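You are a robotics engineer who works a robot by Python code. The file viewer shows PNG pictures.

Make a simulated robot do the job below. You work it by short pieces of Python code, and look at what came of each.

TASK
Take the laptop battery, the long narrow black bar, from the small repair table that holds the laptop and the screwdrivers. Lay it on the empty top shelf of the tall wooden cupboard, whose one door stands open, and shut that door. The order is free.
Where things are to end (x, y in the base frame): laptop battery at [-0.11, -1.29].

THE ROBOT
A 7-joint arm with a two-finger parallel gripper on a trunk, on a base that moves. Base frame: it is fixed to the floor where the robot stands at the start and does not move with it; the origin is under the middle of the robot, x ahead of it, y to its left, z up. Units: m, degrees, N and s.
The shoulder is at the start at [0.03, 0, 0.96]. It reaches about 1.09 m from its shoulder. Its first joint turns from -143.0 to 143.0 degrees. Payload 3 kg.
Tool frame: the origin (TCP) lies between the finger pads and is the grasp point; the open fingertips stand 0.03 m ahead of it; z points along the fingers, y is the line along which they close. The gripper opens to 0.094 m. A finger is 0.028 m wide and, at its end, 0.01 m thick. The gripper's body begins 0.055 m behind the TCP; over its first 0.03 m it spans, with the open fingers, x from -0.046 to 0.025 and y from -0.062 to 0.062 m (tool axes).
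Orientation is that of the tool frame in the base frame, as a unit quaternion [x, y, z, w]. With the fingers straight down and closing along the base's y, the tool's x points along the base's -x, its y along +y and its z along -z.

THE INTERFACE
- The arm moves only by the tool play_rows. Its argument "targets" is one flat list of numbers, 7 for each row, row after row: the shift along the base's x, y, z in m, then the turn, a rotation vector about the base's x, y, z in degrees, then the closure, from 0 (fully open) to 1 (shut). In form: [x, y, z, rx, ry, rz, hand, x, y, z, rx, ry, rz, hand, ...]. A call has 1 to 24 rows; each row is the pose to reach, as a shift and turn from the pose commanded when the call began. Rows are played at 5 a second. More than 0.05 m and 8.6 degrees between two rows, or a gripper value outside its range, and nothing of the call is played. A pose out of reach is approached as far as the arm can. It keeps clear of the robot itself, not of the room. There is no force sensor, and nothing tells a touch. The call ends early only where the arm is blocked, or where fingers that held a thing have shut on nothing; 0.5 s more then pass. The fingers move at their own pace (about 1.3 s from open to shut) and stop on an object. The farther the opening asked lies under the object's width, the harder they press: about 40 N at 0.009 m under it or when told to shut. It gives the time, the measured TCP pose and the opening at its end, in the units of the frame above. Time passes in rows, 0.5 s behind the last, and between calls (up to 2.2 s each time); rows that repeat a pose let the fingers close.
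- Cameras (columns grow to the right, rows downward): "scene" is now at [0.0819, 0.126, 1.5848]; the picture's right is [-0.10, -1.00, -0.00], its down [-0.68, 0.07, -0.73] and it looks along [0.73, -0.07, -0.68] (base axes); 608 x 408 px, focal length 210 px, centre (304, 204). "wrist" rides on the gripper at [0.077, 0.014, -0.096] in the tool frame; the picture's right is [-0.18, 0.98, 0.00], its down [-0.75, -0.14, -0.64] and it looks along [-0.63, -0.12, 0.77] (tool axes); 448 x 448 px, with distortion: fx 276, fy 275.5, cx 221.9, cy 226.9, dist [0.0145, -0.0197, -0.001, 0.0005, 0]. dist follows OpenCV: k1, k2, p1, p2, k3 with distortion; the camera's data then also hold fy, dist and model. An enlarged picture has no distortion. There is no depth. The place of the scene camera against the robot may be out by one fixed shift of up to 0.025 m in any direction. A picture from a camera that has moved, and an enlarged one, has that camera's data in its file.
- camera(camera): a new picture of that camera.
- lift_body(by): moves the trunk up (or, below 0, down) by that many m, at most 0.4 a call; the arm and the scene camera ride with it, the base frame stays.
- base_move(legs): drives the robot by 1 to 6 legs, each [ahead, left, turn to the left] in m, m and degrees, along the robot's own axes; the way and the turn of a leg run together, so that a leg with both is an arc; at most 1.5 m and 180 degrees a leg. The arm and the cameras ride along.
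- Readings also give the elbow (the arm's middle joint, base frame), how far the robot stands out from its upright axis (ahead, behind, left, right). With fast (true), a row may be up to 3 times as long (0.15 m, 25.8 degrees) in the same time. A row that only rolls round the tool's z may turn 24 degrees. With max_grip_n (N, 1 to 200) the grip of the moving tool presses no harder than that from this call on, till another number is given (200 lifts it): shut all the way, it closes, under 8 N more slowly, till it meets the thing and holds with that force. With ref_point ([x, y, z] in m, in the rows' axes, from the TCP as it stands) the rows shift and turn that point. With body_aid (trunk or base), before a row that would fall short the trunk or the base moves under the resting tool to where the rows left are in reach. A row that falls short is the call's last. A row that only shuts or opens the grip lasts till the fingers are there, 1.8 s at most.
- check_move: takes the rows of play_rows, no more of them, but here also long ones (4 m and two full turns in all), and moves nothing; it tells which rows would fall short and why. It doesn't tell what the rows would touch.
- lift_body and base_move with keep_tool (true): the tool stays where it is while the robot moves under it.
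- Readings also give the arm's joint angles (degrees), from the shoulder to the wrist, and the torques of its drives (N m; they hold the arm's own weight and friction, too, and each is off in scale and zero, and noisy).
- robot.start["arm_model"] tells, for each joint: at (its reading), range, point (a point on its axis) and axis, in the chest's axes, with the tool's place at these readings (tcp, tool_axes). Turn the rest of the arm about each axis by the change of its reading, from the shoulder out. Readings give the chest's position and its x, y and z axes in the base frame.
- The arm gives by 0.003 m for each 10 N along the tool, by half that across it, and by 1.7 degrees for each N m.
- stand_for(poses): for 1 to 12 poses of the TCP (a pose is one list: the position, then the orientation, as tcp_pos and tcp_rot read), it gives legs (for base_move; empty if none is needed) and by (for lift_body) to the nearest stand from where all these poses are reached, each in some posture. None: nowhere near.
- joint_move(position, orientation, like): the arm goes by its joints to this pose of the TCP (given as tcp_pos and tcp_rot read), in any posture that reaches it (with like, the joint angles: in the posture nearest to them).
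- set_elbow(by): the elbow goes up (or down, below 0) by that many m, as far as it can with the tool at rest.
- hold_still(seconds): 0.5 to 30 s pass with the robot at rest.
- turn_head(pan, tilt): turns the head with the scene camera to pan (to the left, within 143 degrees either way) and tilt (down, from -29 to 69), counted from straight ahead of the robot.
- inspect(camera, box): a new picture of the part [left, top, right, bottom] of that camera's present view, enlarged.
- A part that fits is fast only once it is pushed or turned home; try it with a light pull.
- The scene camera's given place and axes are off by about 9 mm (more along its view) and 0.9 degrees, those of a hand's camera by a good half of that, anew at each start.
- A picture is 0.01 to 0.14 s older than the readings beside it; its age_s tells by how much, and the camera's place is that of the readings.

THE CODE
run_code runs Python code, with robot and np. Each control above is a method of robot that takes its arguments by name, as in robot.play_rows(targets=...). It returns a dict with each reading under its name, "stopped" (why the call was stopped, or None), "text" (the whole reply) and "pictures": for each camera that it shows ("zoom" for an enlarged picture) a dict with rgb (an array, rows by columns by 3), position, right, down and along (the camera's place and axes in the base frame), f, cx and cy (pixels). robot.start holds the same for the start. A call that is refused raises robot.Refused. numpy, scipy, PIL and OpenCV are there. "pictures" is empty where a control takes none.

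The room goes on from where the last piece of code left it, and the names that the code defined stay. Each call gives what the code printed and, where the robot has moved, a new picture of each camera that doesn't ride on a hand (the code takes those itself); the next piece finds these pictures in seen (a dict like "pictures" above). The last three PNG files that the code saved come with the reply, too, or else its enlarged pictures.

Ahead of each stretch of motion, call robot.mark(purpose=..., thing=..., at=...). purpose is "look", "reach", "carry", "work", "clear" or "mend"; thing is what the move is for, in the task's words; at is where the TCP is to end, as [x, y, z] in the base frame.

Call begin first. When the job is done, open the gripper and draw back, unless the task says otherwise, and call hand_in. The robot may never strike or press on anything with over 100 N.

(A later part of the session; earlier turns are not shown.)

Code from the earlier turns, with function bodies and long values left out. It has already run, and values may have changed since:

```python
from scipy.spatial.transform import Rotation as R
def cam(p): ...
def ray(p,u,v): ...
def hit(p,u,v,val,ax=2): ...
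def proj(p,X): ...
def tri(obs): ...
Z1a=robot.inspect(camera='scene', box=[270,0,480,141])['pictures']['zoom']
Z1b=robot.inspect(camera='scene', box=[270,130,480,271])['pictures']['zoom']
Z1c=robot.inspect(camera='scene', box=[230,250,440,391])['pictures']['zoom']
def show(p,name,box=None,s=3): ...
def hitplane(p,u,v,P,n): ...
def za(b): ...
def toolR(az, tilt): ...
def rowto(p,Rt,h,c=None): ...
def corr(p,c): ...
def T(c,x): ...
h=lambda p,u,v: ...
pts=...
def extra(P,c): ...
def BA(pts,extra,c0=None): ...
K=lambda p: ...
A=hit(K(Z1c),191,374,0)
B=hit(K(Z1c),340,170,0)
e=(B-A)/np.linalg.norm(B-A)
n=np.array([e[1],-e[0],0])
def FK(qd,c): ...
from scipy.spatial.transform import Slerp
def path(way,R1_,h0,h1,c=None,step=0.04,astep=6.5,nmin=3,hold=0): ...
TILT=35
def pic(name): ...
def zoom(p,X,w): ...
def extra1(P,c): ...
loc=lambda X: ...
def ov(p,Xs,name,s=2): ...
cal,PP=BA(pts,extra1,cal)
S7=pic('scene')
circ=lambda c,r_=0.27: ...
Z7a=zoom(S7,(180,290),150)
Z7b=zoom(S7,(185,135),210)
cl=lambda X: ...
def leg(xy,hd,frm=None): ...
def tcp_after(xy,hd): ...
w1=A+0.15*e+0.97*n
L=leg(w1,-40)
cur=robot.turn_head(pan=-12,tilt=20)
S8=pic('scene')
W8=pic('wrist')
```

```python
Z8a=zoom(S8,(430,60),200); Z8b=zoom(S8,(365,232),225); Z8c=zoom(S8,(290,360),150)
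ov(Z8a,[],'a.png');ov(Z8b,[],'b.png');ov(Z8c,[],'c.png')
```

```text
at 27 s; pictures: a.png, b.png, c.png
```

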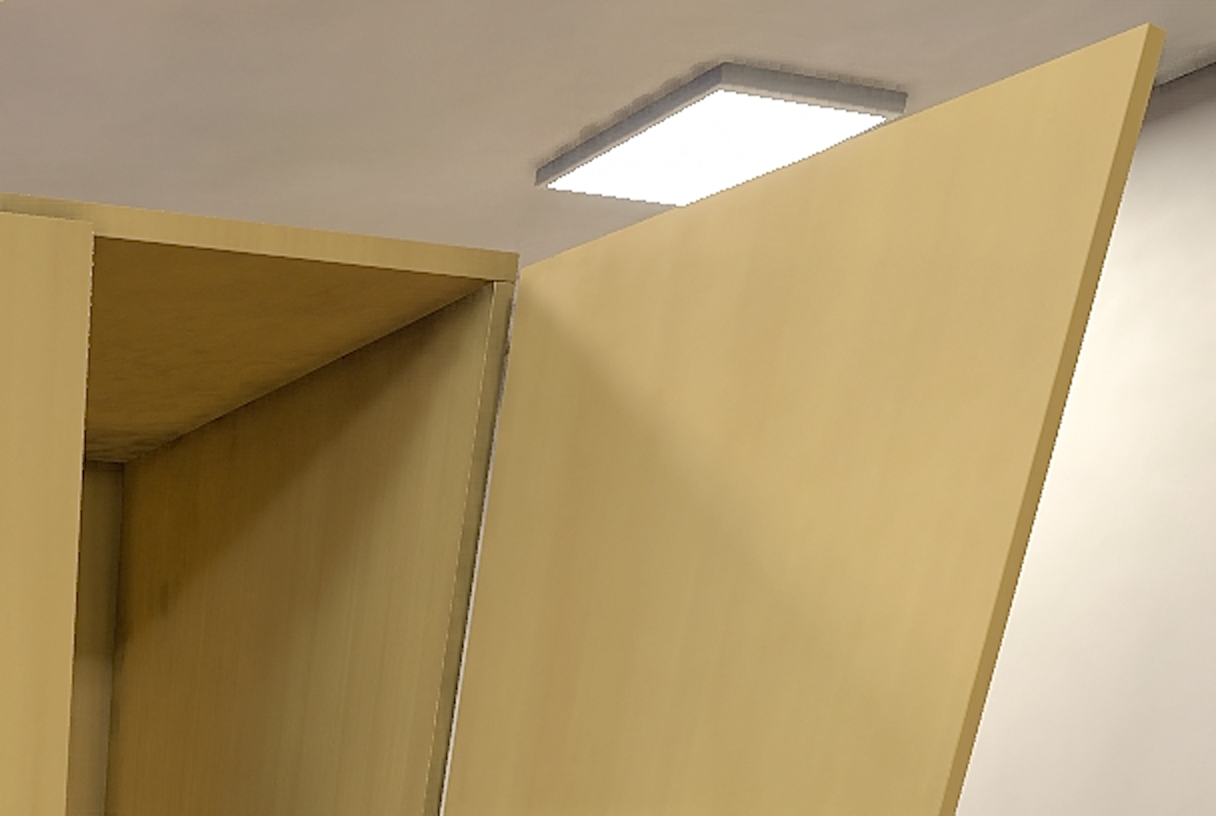

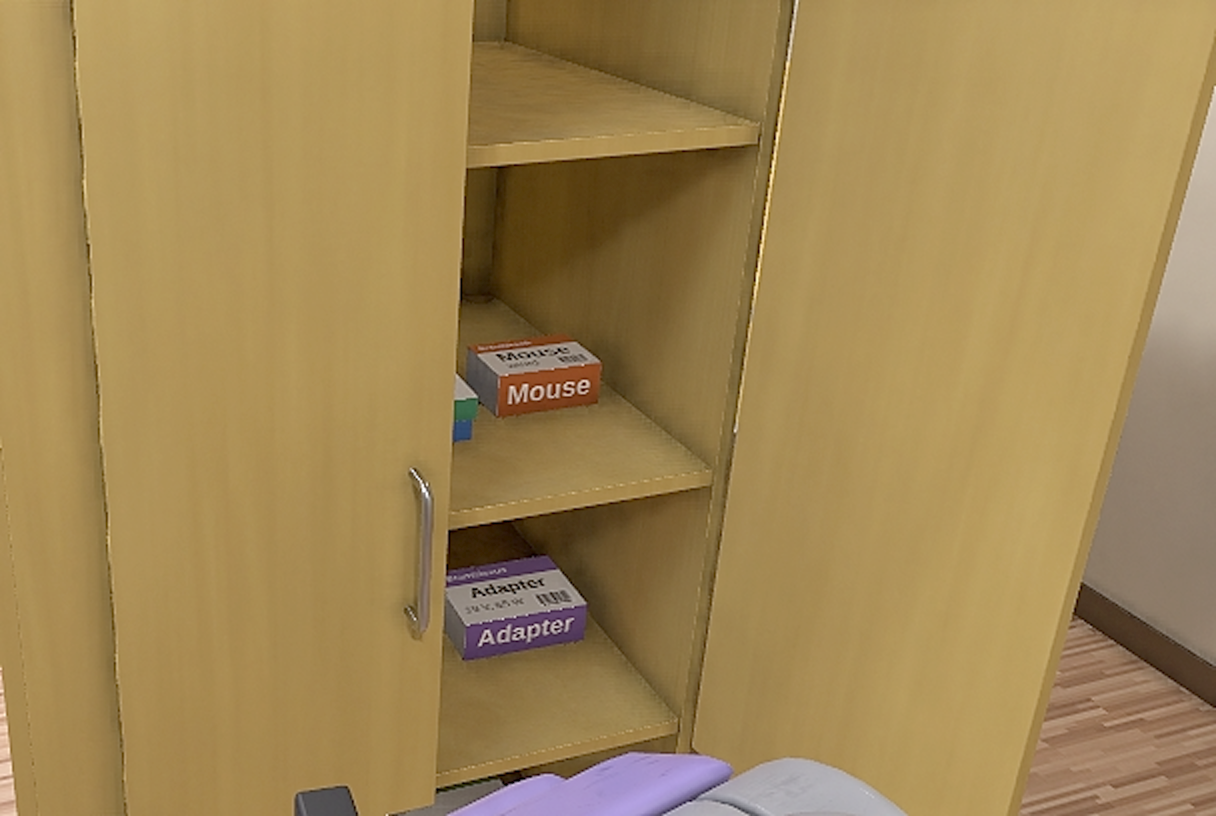

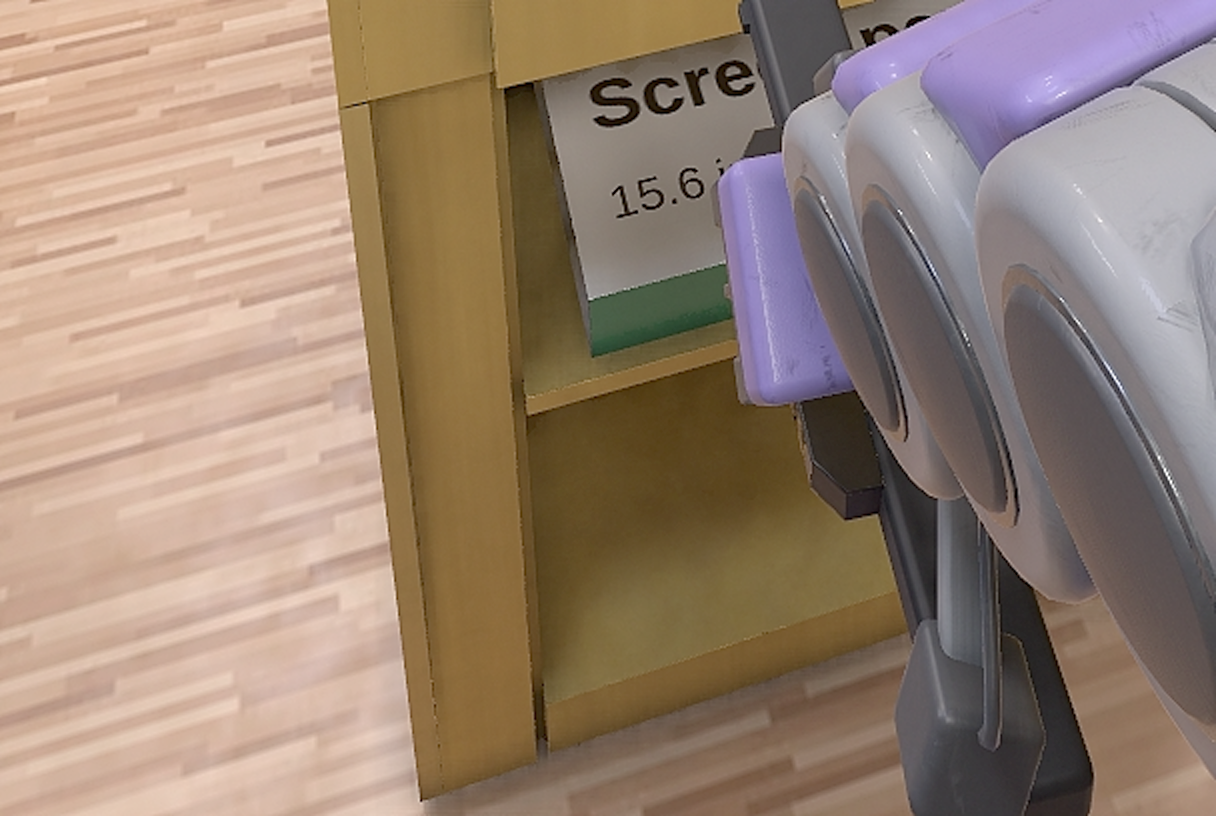

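```python
ov(Z1a,[],'a.png');ov(Z1b,[],'b.png');ov(Z1c,[],'c.png')
```

```text
at 27 s; pictures: a.png, b.png, c.png
```

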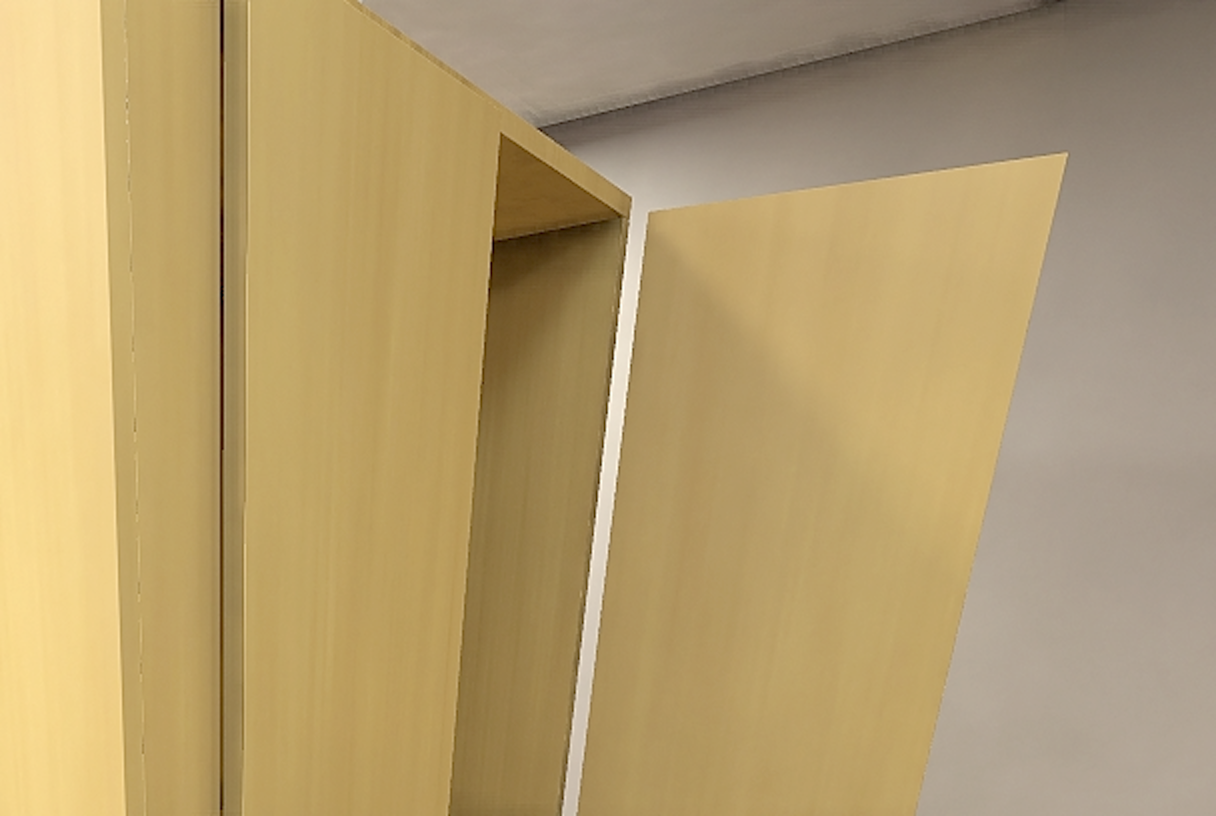

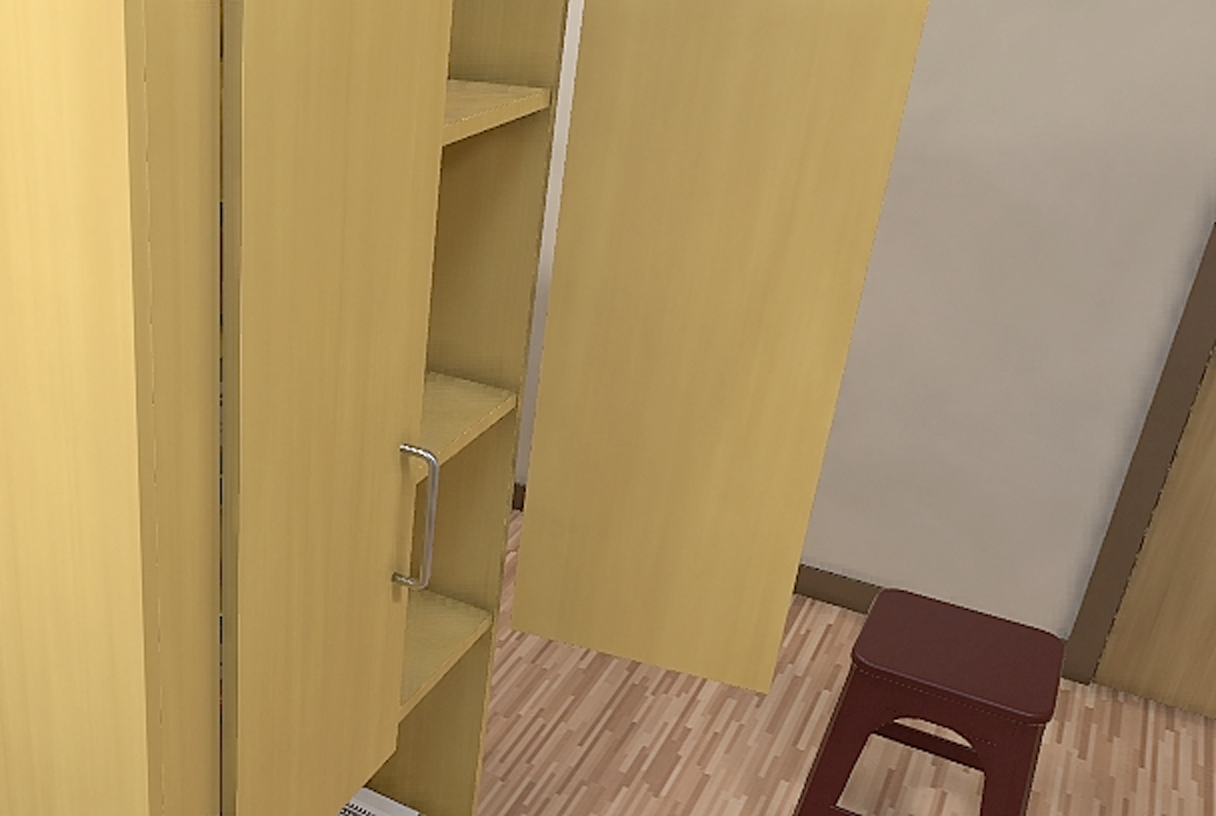

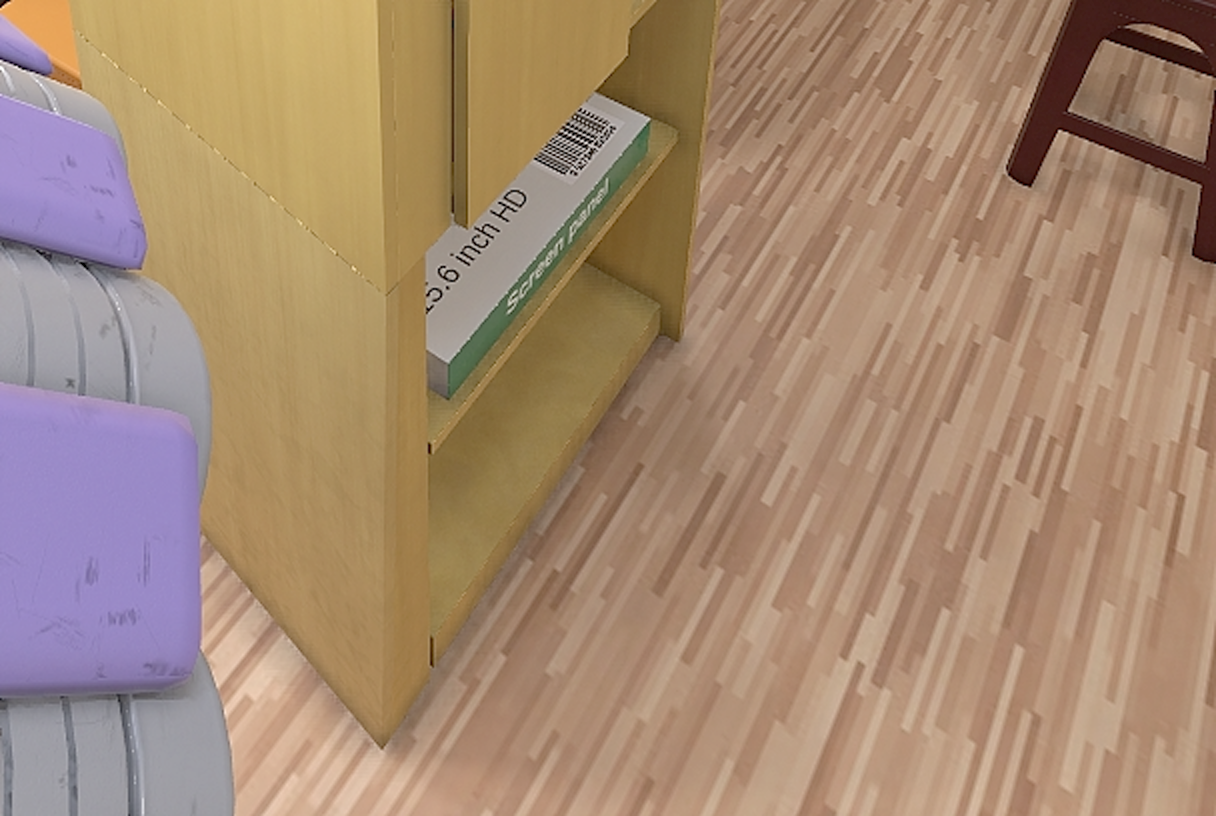

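```python
pts.update({
 'cA':[h(Z1c,383,749),h(Z7a,799,775),h(Z8c,421,801)],
 'cB':[h(Z1c,681,340),h(Z7a,954,96)],
 'seam':[h(Z1c,386,294),h(Z7a,401,310),h(Z8c,342,107),h(W8,621,206)],
 'box':[h(Z1c,448,363),h(Z7a,606,324),h(Z8c,588,299),h(W8,474,96)],
 'dbl':[h(Z1c,467,228),h(Z7a,490,150),h(Z8c,497,88)],
 'dbr':[h(Z1b,395,750),h(Z8b,434,805)],
 'h1':[h(Z1b,401,448),h(Z7b,392,542),h(Z8b,413,472)],
 'h2':[h(Z1b,393,577),h(Z7b,478,692),h(Z8b,409,611)],
 'sh1':[h(Z1b,548,90),h(Z7b,351,35),h(Z8b,759,125)],
 'sh2':[h(Z1b,516,393),h(Z7b,535,439),h(Z8b,711,470),h(W8,127,545)],
 'sh3':[h(Z1b,491,614),h(Z7b,647,687),h(Z8b,678,720),h(W8,137,337)],
 'ctop':[h(Z1a,631,197),h(Z8a,519,253)],
 'cin':[h(Z1a,623,215),h(Z8a,494,281)],
 'dht':[h(Z1a,649,212),h(Z8a,522,269)],
 'dft':[h(Z1a,1068,152),h(Z8a,1150,22)],
 'dhb':[h(Z1b,510,628),h(Z7b,673,694),h(W8,124,320)],
 'dfb':[h(Z1b,769,694),h(Z7b,933,647)],
})
pts['tc'].append(h(S8,355,630))
def extra2(P,c): return extra1(P,c)+[P['cA'][2]/.002,P['cB'][2]/.002]+list((P['dfb']-P['dft'])[:2]/.002)+list((P['dhb']-P['dht'])[:2]/.002)+[(P['dht'][2]-P['dft'][2])/.001,(P['dhb'][2]-P['dfb'][2])/.001]
cal,PP=BA(pts,extra2,cal); print(cal)
```

```text
seam wrist [-0.3236 -1.0525]
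cost 28.213200621663336 c/sig [ 0.6782 -1.3681  0.3978 -0.6173  0.4294  1.704  -0.0336 -0.6446 -0.247
  1.892  -0.9812  0.3721  0.2043  0.4458 -0.5724]
s1 [ 0.6657 -0.4946  0.7806] [0.0019 0.0015 0.0021]
s2 [ 0.5184 -0.3862  0.7805] [0.0015 0.0011 0.0022]
s3 [ 0.7686 -0.385   0.7807] [0.0022 0.0014 0.0023]
lab [ 0.602  -0.4911  0.7806] [0.0018 0.0014 0.0023]
lab2 [ 0.6415 -0.4348  0.7804] [0.002  0.0013 0.0023]
lab3 [ 0.5784 -0.5828  0.7808] [0.002  0.0019 0.0023]
tc [ 0.355  -0.5258  0.7515] [0.0012 0.0014 0.0023]
b1 [ 0.3086 -0.3522  1.0678] [0.0011 0.0006 0.0013]
b2 [ 0.3086 -0.3696  1.0677] [0.0011 0.0005 0.0013]
b3 [ 0.3085 -0.4122  1.0677] [0.0011 0.0005 0.0013]
b4 [ 0.3085 -0.4297  1.0676] [0.0011 0.0007 0.0013]
f1 [ 0.3156 -0.349  -0.0006] [0.0048 0.0064 0.005 ]
ft [ 0.319  -0.4388  0.9739] [0.0014 0.0012 0.0018]
ft2 [ 0.3315 -0.3346  0.9729] [0.0016 0.0017 0.0018]
sc1 [ 0.7604 -0.1195  0.7539] [0.001  0.0009 0.0016]
sc2 [ 0.7653 -0.1096  0.7539] [0.001  0.0009 0.0017]
sc3 [ 0.7912 -0.1219  0.7538] [0.0009 0.001  0.0017]
sc4 [ 0.7973 -0.1671  0.754 ] [0.0009 0.0012 0.0016]
tip1 [ 0.7235 -0.1694  0.7623] [0.0011 0.0017 0.0024]
tip2 [ 0.7616 -0.1552  0.7533] [0.0016 0.0019 0.0029]
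BL [ 1.0014 -0.1381  0.7689] [0.0033 0.0015 0.0019]
BR [ 0.9907 -0.1663  0.7685] [0.0028 0.0017 0.0018]
L1 [ 0.8893 -0.0795  0.7704] [0.0038 0.0014 0.0029]
L2 [ 0.9224 -0.1017  0.771 ] [0.0031 0.0014 0.0022]
bmp [ 0.836  -0.0605  0.767 ] [0.006  0.0022 0.0065]
bmpb [ 0.834  -0.0597  0.7591] [0.0047 0.0018 0.0056]
fcorner [ 1.1861 -0.233   0.7513] [0.0074 0.0041 0.0025]
bmp2 [ 0.8493 -0.058   0.7658] [0.0095 0.0028 0.0091]
cA [ 0.0479 -0.7718 -0.0005] [0.0016 0.0017 0.0019]
cB [-0.3784 -1.3004 -0.    ] [0.0024 0.0034 0.002 ]
seam [ 0.0266 -0.754   0.7378] [0.0015 0.0018 0.0023]
box [-0.027 -0.905  0.458] [0.0017 0.0026 0.0034]
dbl [-0.0436 -0.8185  0.7442] [0.0015 0.0025 0.0028]
dbr [-0.2203 -1.0605  0.7409] [0.0017 0.0039 0.0038]
h1 [-0.1996 -1.0326  1.1184] [0.0014 0.0033 0.0021]
h2 [-0.2006 -1.0326  0.9769] [0.0014 0.0034 0.0025]
sh1 [-0.3735 -1.3058  1.3981] [0.0013 0.0043 0.0016]
sh2 [-0.3734 -1.3001  1.0582] [0.0013 0.004  0.002 ]
sh3 [-0.3738 -1.3015  0.7571] [0.0014 0.0047 0.0032]
ctop [-0.3861 -1.3166  1.9375] [0.0013 0.004  0.0018]
cin [-0.3771 -1.3022  1.9213] [0.0013 0.004  0.0018]
dht [-0.3954 -1.2908  1.921 ] [0.0013 0.0034 0.0016]
dft [-0.6628 -1.1582  1.9212] [0.0011 0.003  0.0016]
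dhb [-0.3945 -1.2905  0.7423] [0.0015 0.0036 0.0024]
dfb [-0.6623 -1.1581  0.7421] [0.0017 0.0033 0.0024]
[ 0.0071 -0.0143  0.0042 -0.0031  0.0021  0.0153 -0.0004 -0.0071 -0.0027
  0.0116 -0.006   0.0023  0.0006  0.0013 -0.0029]
at 27 s; pictures: none, as the robot has not moved
```

```python
e=PP['dbr']-PP['dbl'];e[2]=0;e/=np.linalg.norm(e); n=np.array([e[1],-e[0],0]); O=PP['dbr']*[1,1,0]
cl=lambda X:np.array([(np.array(X)-O)@e,(np.array(X)-O)@n,X[2]])
TG=np.array([-0.11,-1.29,1.398])
print('back corner',cl(hit(K(Z8b),505/2,41/2,1.398)),'edge',cl(hit(K(Z8b),467/2,147/2,1.398)),'target',cl(TG))
for k in ('sh1','sh2','cin','ctop','dht','dft','h1','h2'): print(k,cl(PP[k]))
AZ=-32; f2=np.array([np.cos(np.radians(AZ)),np.sin(np.radians(AZ)),0]); st=TG-0.85*f2; print(st,cl(st))
robot.mark(purpose='carry',thing='laptop battery',at=[float(x) for x in np.array(tcp_after(st,AZ))+[0,0,0.33]])
cur=robot.lift_body(by=0.33); print(cur['text']); R9=cur
S9=pic('scene');W9=pic('wrist'); Z9=zoom(S9,PP['sh1']-0.1*e,150); ov(W9,[PP['sh1'],PP['sh2'],PP['h1']],'a.png'); ov(Z9,[PP['sh1'],TG],'b.png')
```

```text
back corner [ 0.2923 -0.5182  1.398 ] edge [ 0.0134 -0.0254  1.398 ] target [ 0.1203 -0.2245  1.398 ]
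sh1 [ 0.2884 -0.0211  1.3981]
sh2 [ 0.2838 -0.0177  1.0582]
cin [ 0.2877 -0.016   1.9213]
ctop [ 0.3046 -0.0172  1.9375]
dht [0.2893 0.0055 1.921 ]
dft [0.3399 0.2996 1.9212]
h1 [-0.0347 -0.0003  1.1184]
h2 [-0.0342  0.0005  0.9769]
[-0.8308 -0.8396  1.398 ] [0.1817 0.6233 1.398 ]
time: 31.1
tcp_pos: [-0.4499, -0.59, 1.4804]
tcp_rot: [0.333, 0.895, -0.102, 0.28]
gripper_width: 0.0484
joint angles: [-0.9, -2.9, 3.4, 33.2, -17.7, 7.3, 14.3]
joint torques: [-0.77, -10.1, 0.08, -7.64, -0.25, -1.81, -0.18]
elbow: [-0.7044, -0.4001, 1.8099]
trunk travel left (down, up): [-0.382, 0.008]
robot x, y, heading: [-0.797, -0.2914, -40.9]
stands out: [0.488, 0.295, 0.263, 0.253]
chest position: [-0.796, -0.2915, 1.3732]
chest axes: [[0.7576, -0.6528, -0.0013], [0.6528, 0.7576, -0.0005], [0.0013, -0.0005, 1.0]]
head pan, tilt: [-12.0, 20.0]
at 31 s; pictures: scene, a.png, b.png
```

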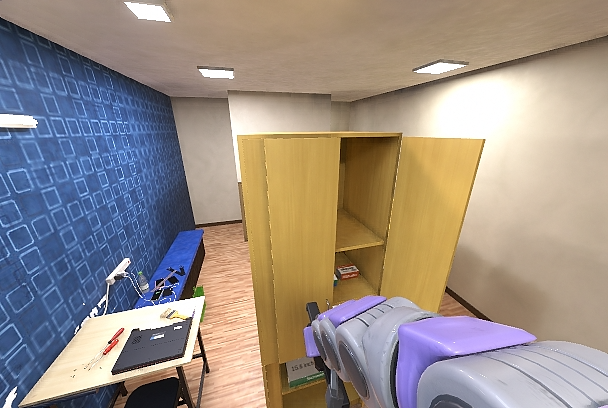

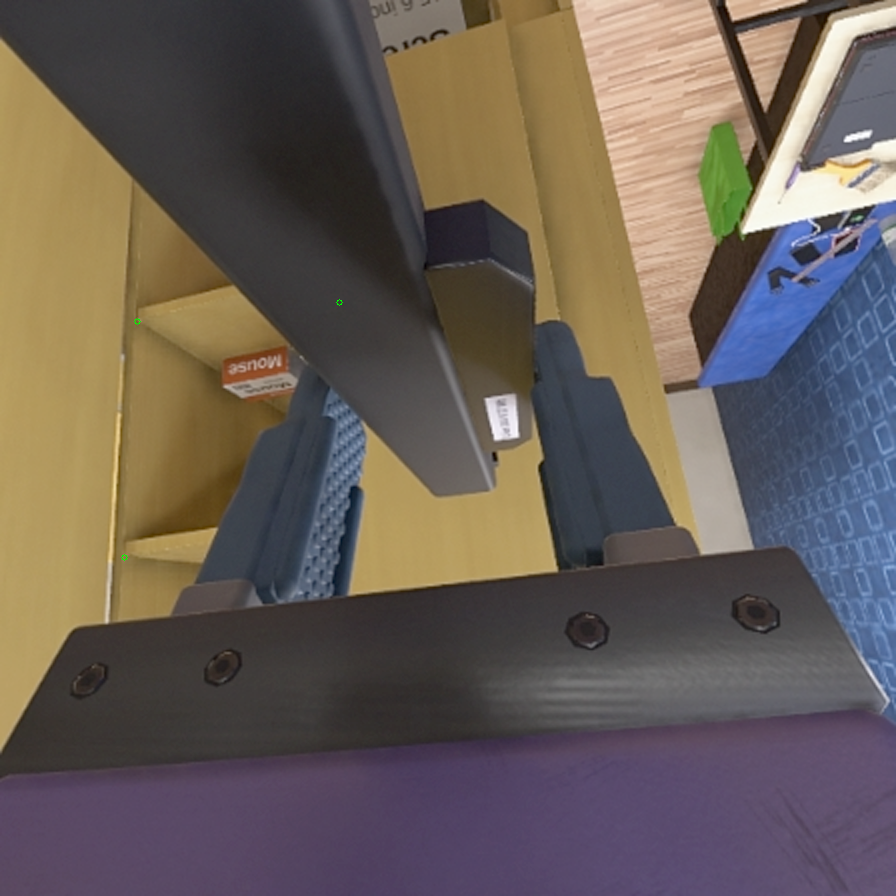

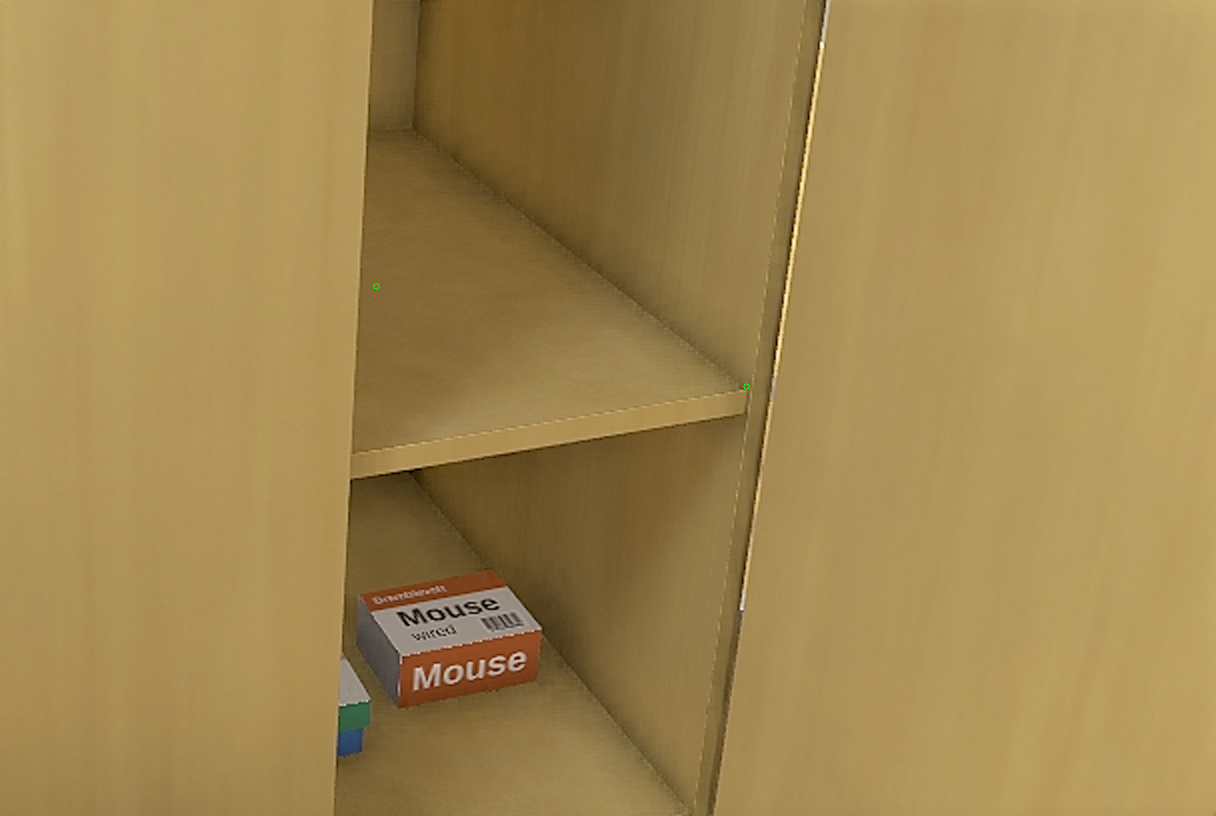

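```python
def simleg(L,P,frm=None,N=10):
    x,y,h0=frm or cur['robot x, y, heading']; out=[]
    for s in np.linspace(0,1,N+1):
        th=np.radians(L[2])*s+1e-9; V=np.array([[np.sin(th),-(1-np.cos(th))],[1-np.cos(th),np.sin(th)]])/th
        D=R.from_euler('z',h0,degrees=True).apply(list(V@np.array(L[:2])*s)+[0])+[x,y,0]
        out.append(D+R.from_euler('z',h0+L[2]*s,degrees=True).apply(P))
    return np.array(out)
L=leg(st,AZ);print(L)
tp=np.array([cl(X) for X in simleg(L,[0.605,0.01,0])]);print(tp[-5:])
if all((t[1]>0.07 or t[0]>0.06) for t in tp):
    robot.mark(purpose='carry',thing='laptop battery',at=tcp_after(st,AZ))
    cur=robot.base_move(legs=[L]); print(cur['text']); R10=cur
    S10=pic('scene');W10=pic('wrist'); Z10=zoom(S10,TG+0.1*n,190); Z10w=zoom(W10,(300,230),280)
    ed=[O+t*e-0.021*n+[0,0,1.398] for t in np.linspace(0,0.28,8)]
    ov(W10,ed,'a.png'); ov(Z10,ed+[TG],'b.png'); print(cl(cur['tcp_pos']))
```

```text
[0.2987580157286143, -0.4615029055932744, 8.899999999999999]
[[-0.0139  0.1454  0.    ]
 [ 0.0223  0.115   0.    ]
 [ 0.058   0.0841  0.    ]
 [ 0.0932  0.0526  0.    ]
 [ 0.128   0.0206  0.    ]]
time: 34.7
tcp_pos: [-0.4326, -1.0775, 1.482]
tcp_rot: [0.254, 0.92, -0.078, 0.289]
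gripper_width: 0.0484
joint angles: [-0.9, -2.9, 3.5, 33.2, -17.7, 7.3, 14.3]
joint torques: [-0.7, -9.72, -0.4, -8.16, -0.18, -1.72, -0.07]
elbow: [-0.7129, -0.9332, 1.8073]
trunk travel left (down, up): [-0.381, 0.009]
robot x, y, heading: [-0.8291, -0.8435, -31.0]
stands out: [0.488, 0.287, 0.271, 0.267]
chest position: [-0.8249, -0.843, 1.3742]
chest axes: [[0.8594, -0.5113, -0.0012], [0.5113, 0.8594, -0.0005], [0.0013, -0.0002, 1.0]]
head pan, tilt: [-12.0, 20.0]
[0.139  0.1614 1.482 ]
at 35 s; pictures: scene, a.png, b.png
```

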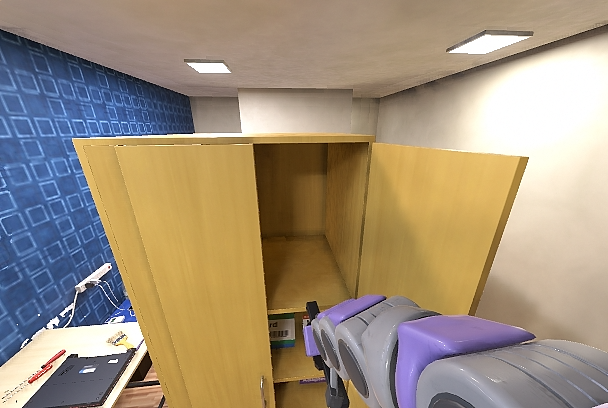

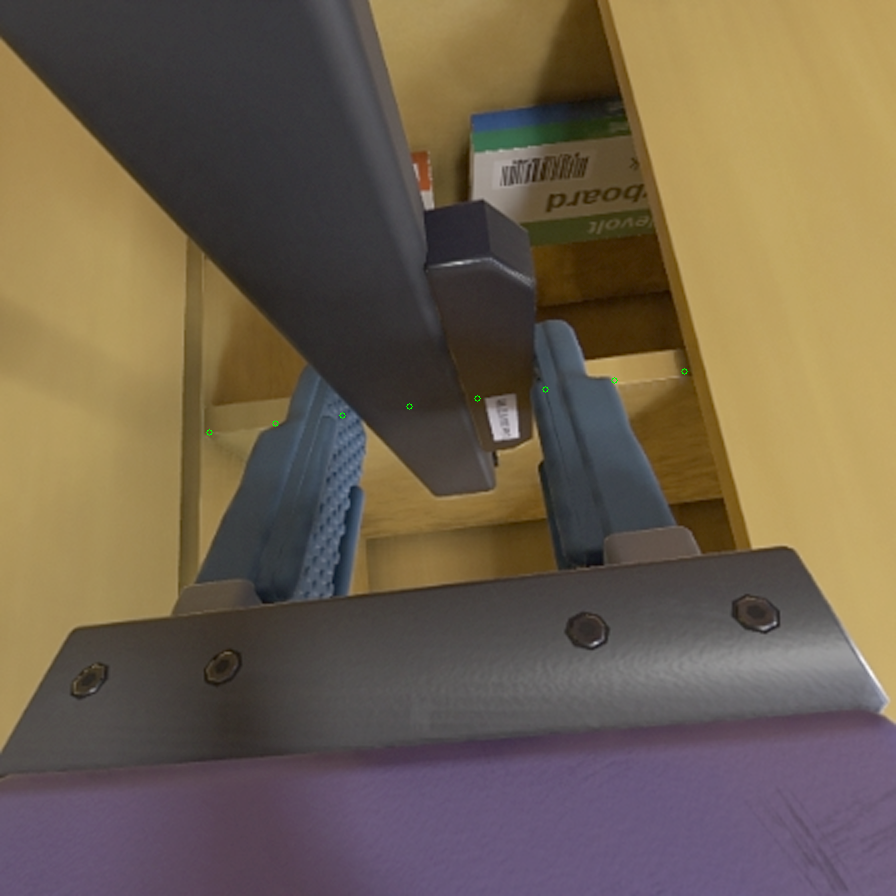

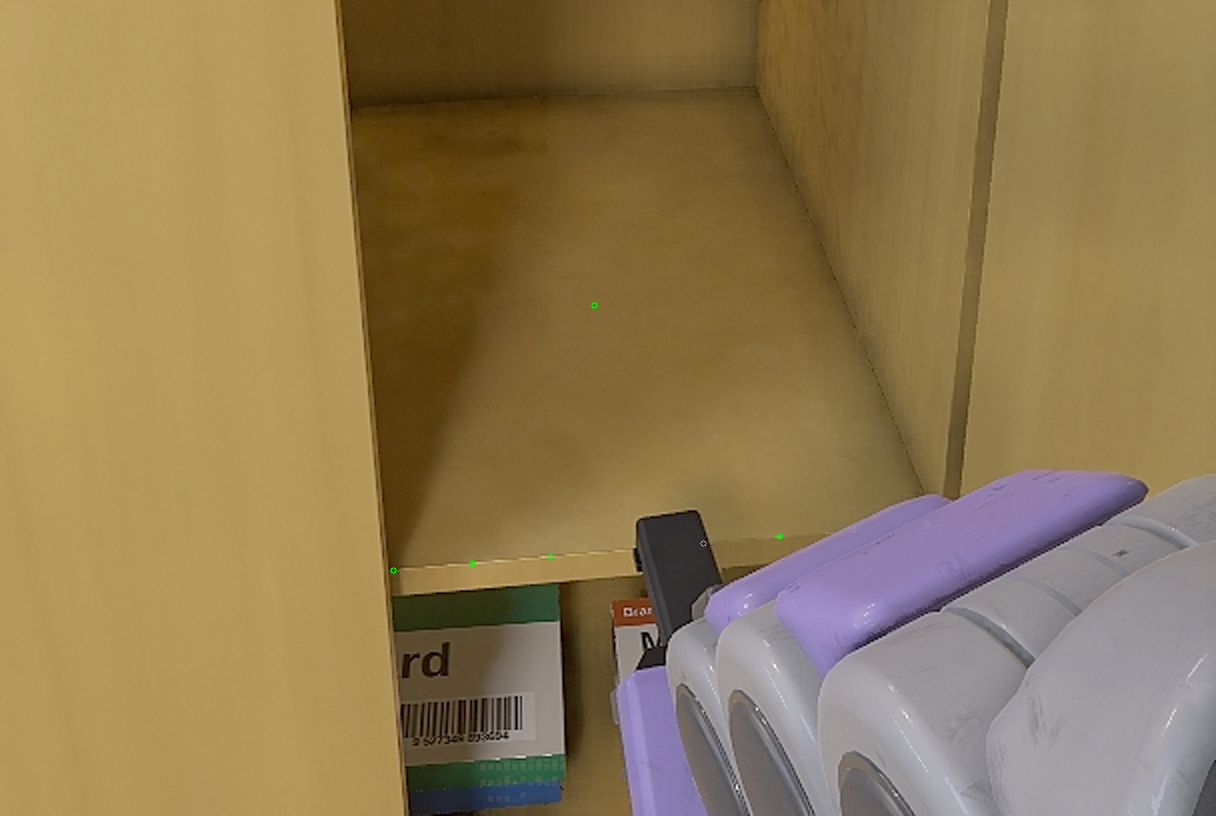

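```python
print(tri([(K(Z8b),505/2,41/2),(K(Z9),413/2,130/2),(K(Z10),757/2,87/2),(K(W10),367/2,540/2)]))
print(tri([(K(Z8b),759/2,125/2),(K(Z9),748/2,390/2),(K(Z1b),548/2,90/2),(K(W10),207/2,431/2)]))
l2=np.array([-f2[1],f2[0],0])
PL=TG-0.009*f2+0.003*l2+[0,0,0.0357]; Rp=toolR(AZ,TILT); print(PL,cl(PL))
c0=np.array(cur['tcp_pos']); 
def prof(N,a=0.25):
    t=np.arange(1,N+1)/N; vm=1/(1-a)
    return np.where(t<a,vm*t*t/(2*a),np.where(t>1-a,1-vm*(1-t)**2/(2*a),vm*(t-a/2)))
uh=np.r_[prof(15),np.ones(5)]; uz=np.r_[np.zeros(9),prof(11,0.45)]
sl=Slerp([0,1],R.concatenate([R.from_quat(cur['tcp_rot']),Rp]))
rows=[float(x) for a_,b_ in zip(uh,uz) for x in rowto(c0+(PL-c0)*[a_,a_,b_],sl(min(a_,1)),1)]
print(robot.check_move(targets=rows)['text'])
```

```text
(array([ 0.0189, -1.587 ,  1.4007]), [np.float64(0.0008034497569896047), np.float64(0.0011900010447740007), np.float64(0.0021256295136593316), np.float64(0.0022939150774436896)])
(array([-0.373 , -1.3005,  1.3984]), [np.float64(0.0018625376972954788), np.float64(0.0026930828059980524), np.float64(0.0016962794137174938), np.float64(0.0033073693276190687)])
[-0.116  -1.2827  1.4337] [ 0.1179 -0.2153  1.4337]
every row is in reach
at 35 s; pictures: scene
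```

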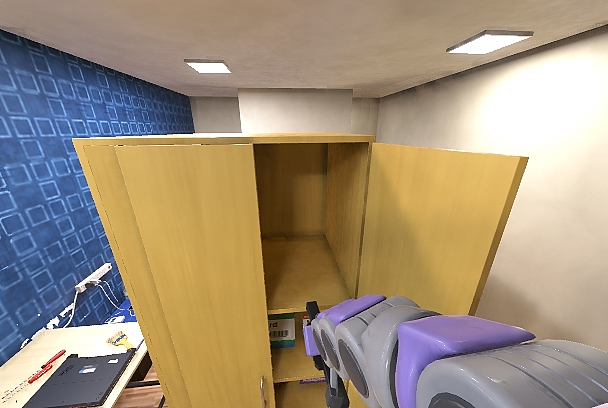

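```python
PL[2]=1.4347
rows=[float(x) for a_,b_ in zip(uh,uz) for x in rowto(c0+(PL-c0)*[a_,a_,b_],sl(min(a_,1)),1)]
robot.mark(purpose='carry',thing='laptop battery',at=[float(x) for x in PL])
cur=robot.play_rows(targets=rows); print(cur['text']); R11=cur
S11=pic('scene');W11=pic('wrist'); Z11=zoom(S11,TG,130); ov(W11,[],'a.png'); ov(Z11,[TG],'b.png')
```

```text
time: 38.9
tcp_pos: [-0.117, -1.2835, 1.4354]
tcp_rot: [0.26, 0.916, -0.083, 0.293]
gripper_width: 0.0484
joint angles: [-13.9, 20.2, 9.9, 5.8, -7.4, 19.7, -3.8]
joint torques: [-0.97, -10.04, -1.46, -6.5, 0.09, 0.78, 0.01]
elbow: [-0.4223, -1.0798, 1.6439]
joints allow a turn about the tool's z of: [180.0, -180.0]
trunk travel left (down, up): [-0.381, 0.009]
robot x, y, heading: [-0.8289, -0.8433, -31.0]
stands out: [0.865, 0.287, 0.271, 0.267]
chest position: [-0.8225, -0.8451, 1.3732]
chest axes: [[0.8594, -0.5114, -0.0032], [0.5114, 0.8594, -0.0006], [0.0031, -0.0011, 1.0]]
head pan, tilt: [-12.0, 20.0]
at 39 s; pictures: scene, a.png, b.png
```

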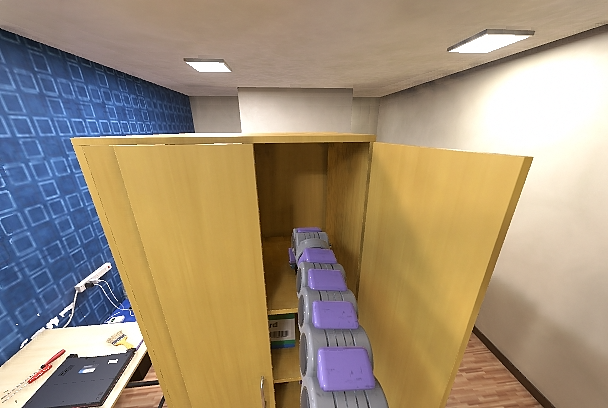

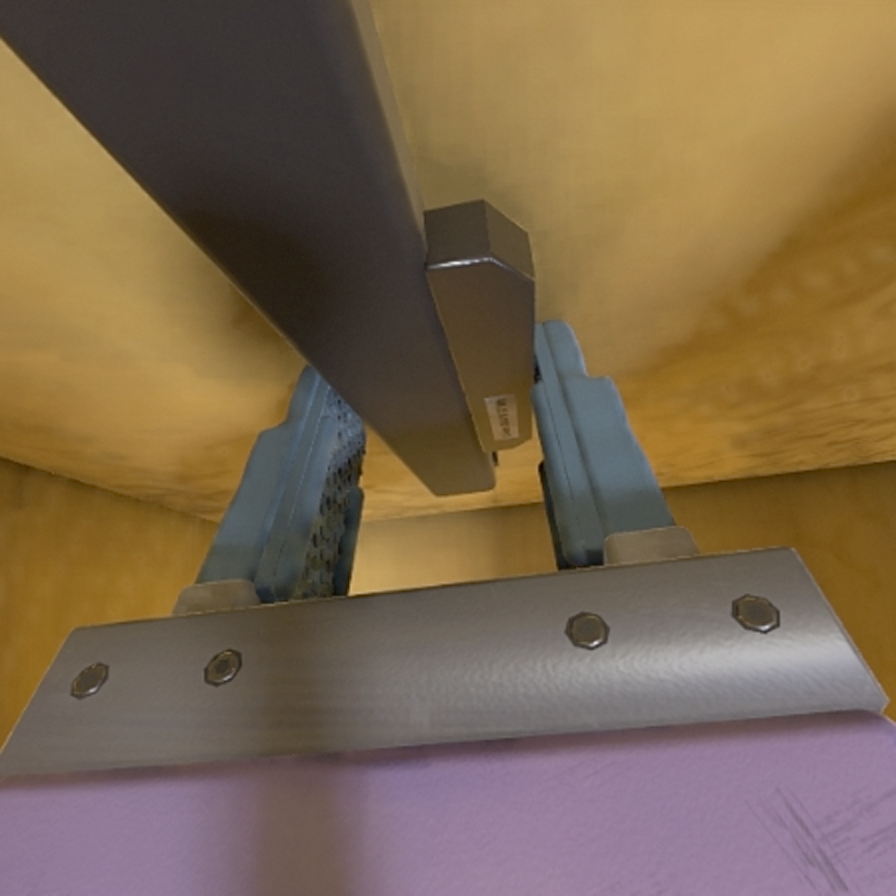

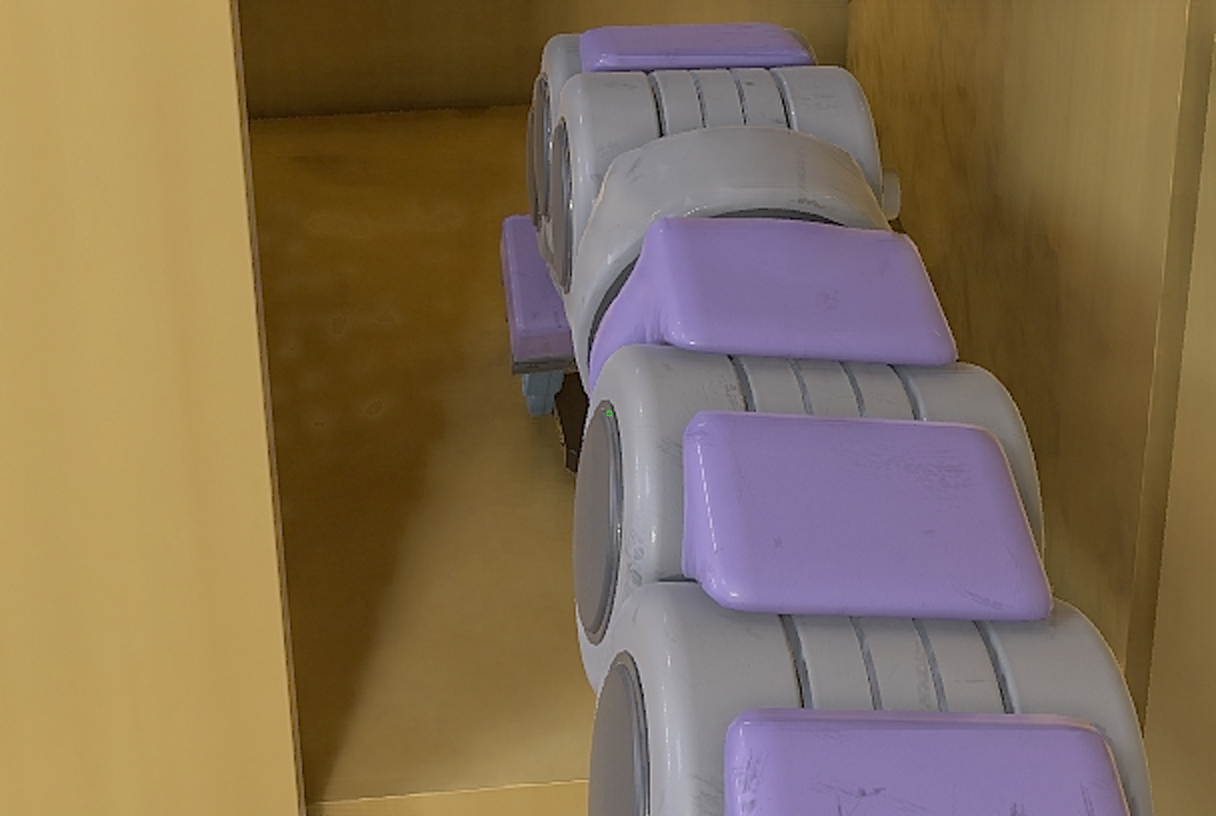

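```python
p0=np.array(cur['tcp_pos']); PO=c0+0.02*f2; PO[2]=1.49
uz=np.r_[prof(5,0.45),np.ones(10)]; uh=np.r_[np.zeros(2),prof(13)]
rows=[0,0,0,0,0,0,0.2]+[float(x) for a_,b_ in zip(uh,uz) for x in list((PO-p0)*[a_,a_,b_])+[0,0,0,0.2]]
ck=robot.check_move(targets=rows)['text'];print(ck)
if ck.startswith('every'):
    robot.mark(purpose='clear',thing='laptop battery',at=[float(x) for x in PO])
    cur=robot.play_rows(targets=rows); print(cur['text']); R12=cur
    S12=pic('scene');W12=pic('wrist'); Z12=zoom(S12,TG,150); Z12t=zoom(S12,(440,170),200); ov(W12,[TG],'a.png'); ov(Z12,[TG+[0,0,0.02]],'b.png'); ov(Z12t,[PP['dht'],PP['dft'],PP['ctop']],'c.png')
```

```text
every row is in reach
time: 43.8
tcp_pos: [-0.4167, -1.0865, 1.4884]
tcp_rot: [0.262, 0.917, -0.082, 0.289]
gripper_width: 0.0756
joint angles: [-1.9, -2.1, 3.4, 32.0, -19.1, 8.0, 16.8]
joint torques: [-0.39, -8.09, -0.18, -4.73, -0.33, -0.59, -0.14]
elbow: [-0.7042, -0.9392, 1.8078]
joints allow a turn about the tool's z of: [160.0, -220.0]
trunk travel left (down, up): [-0.381, 0.009]
robot x, y, heading: [-0.8289, -0.8433, -31.0]
stands out: [0.508, 0.287, 0.271, 0.267]
chest position: [-0.825, -0.8446, 1.3732]
chest axes: [[0.8594, -0.5113, -0.001], [0.5113, 0.8594, -0.0005], [0.0011, -0.0001, 1.0]]
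head pan, tilt: [-12.0, 20.0]
at 44 s; pictures: scene, a.png, b.png, c.png
```

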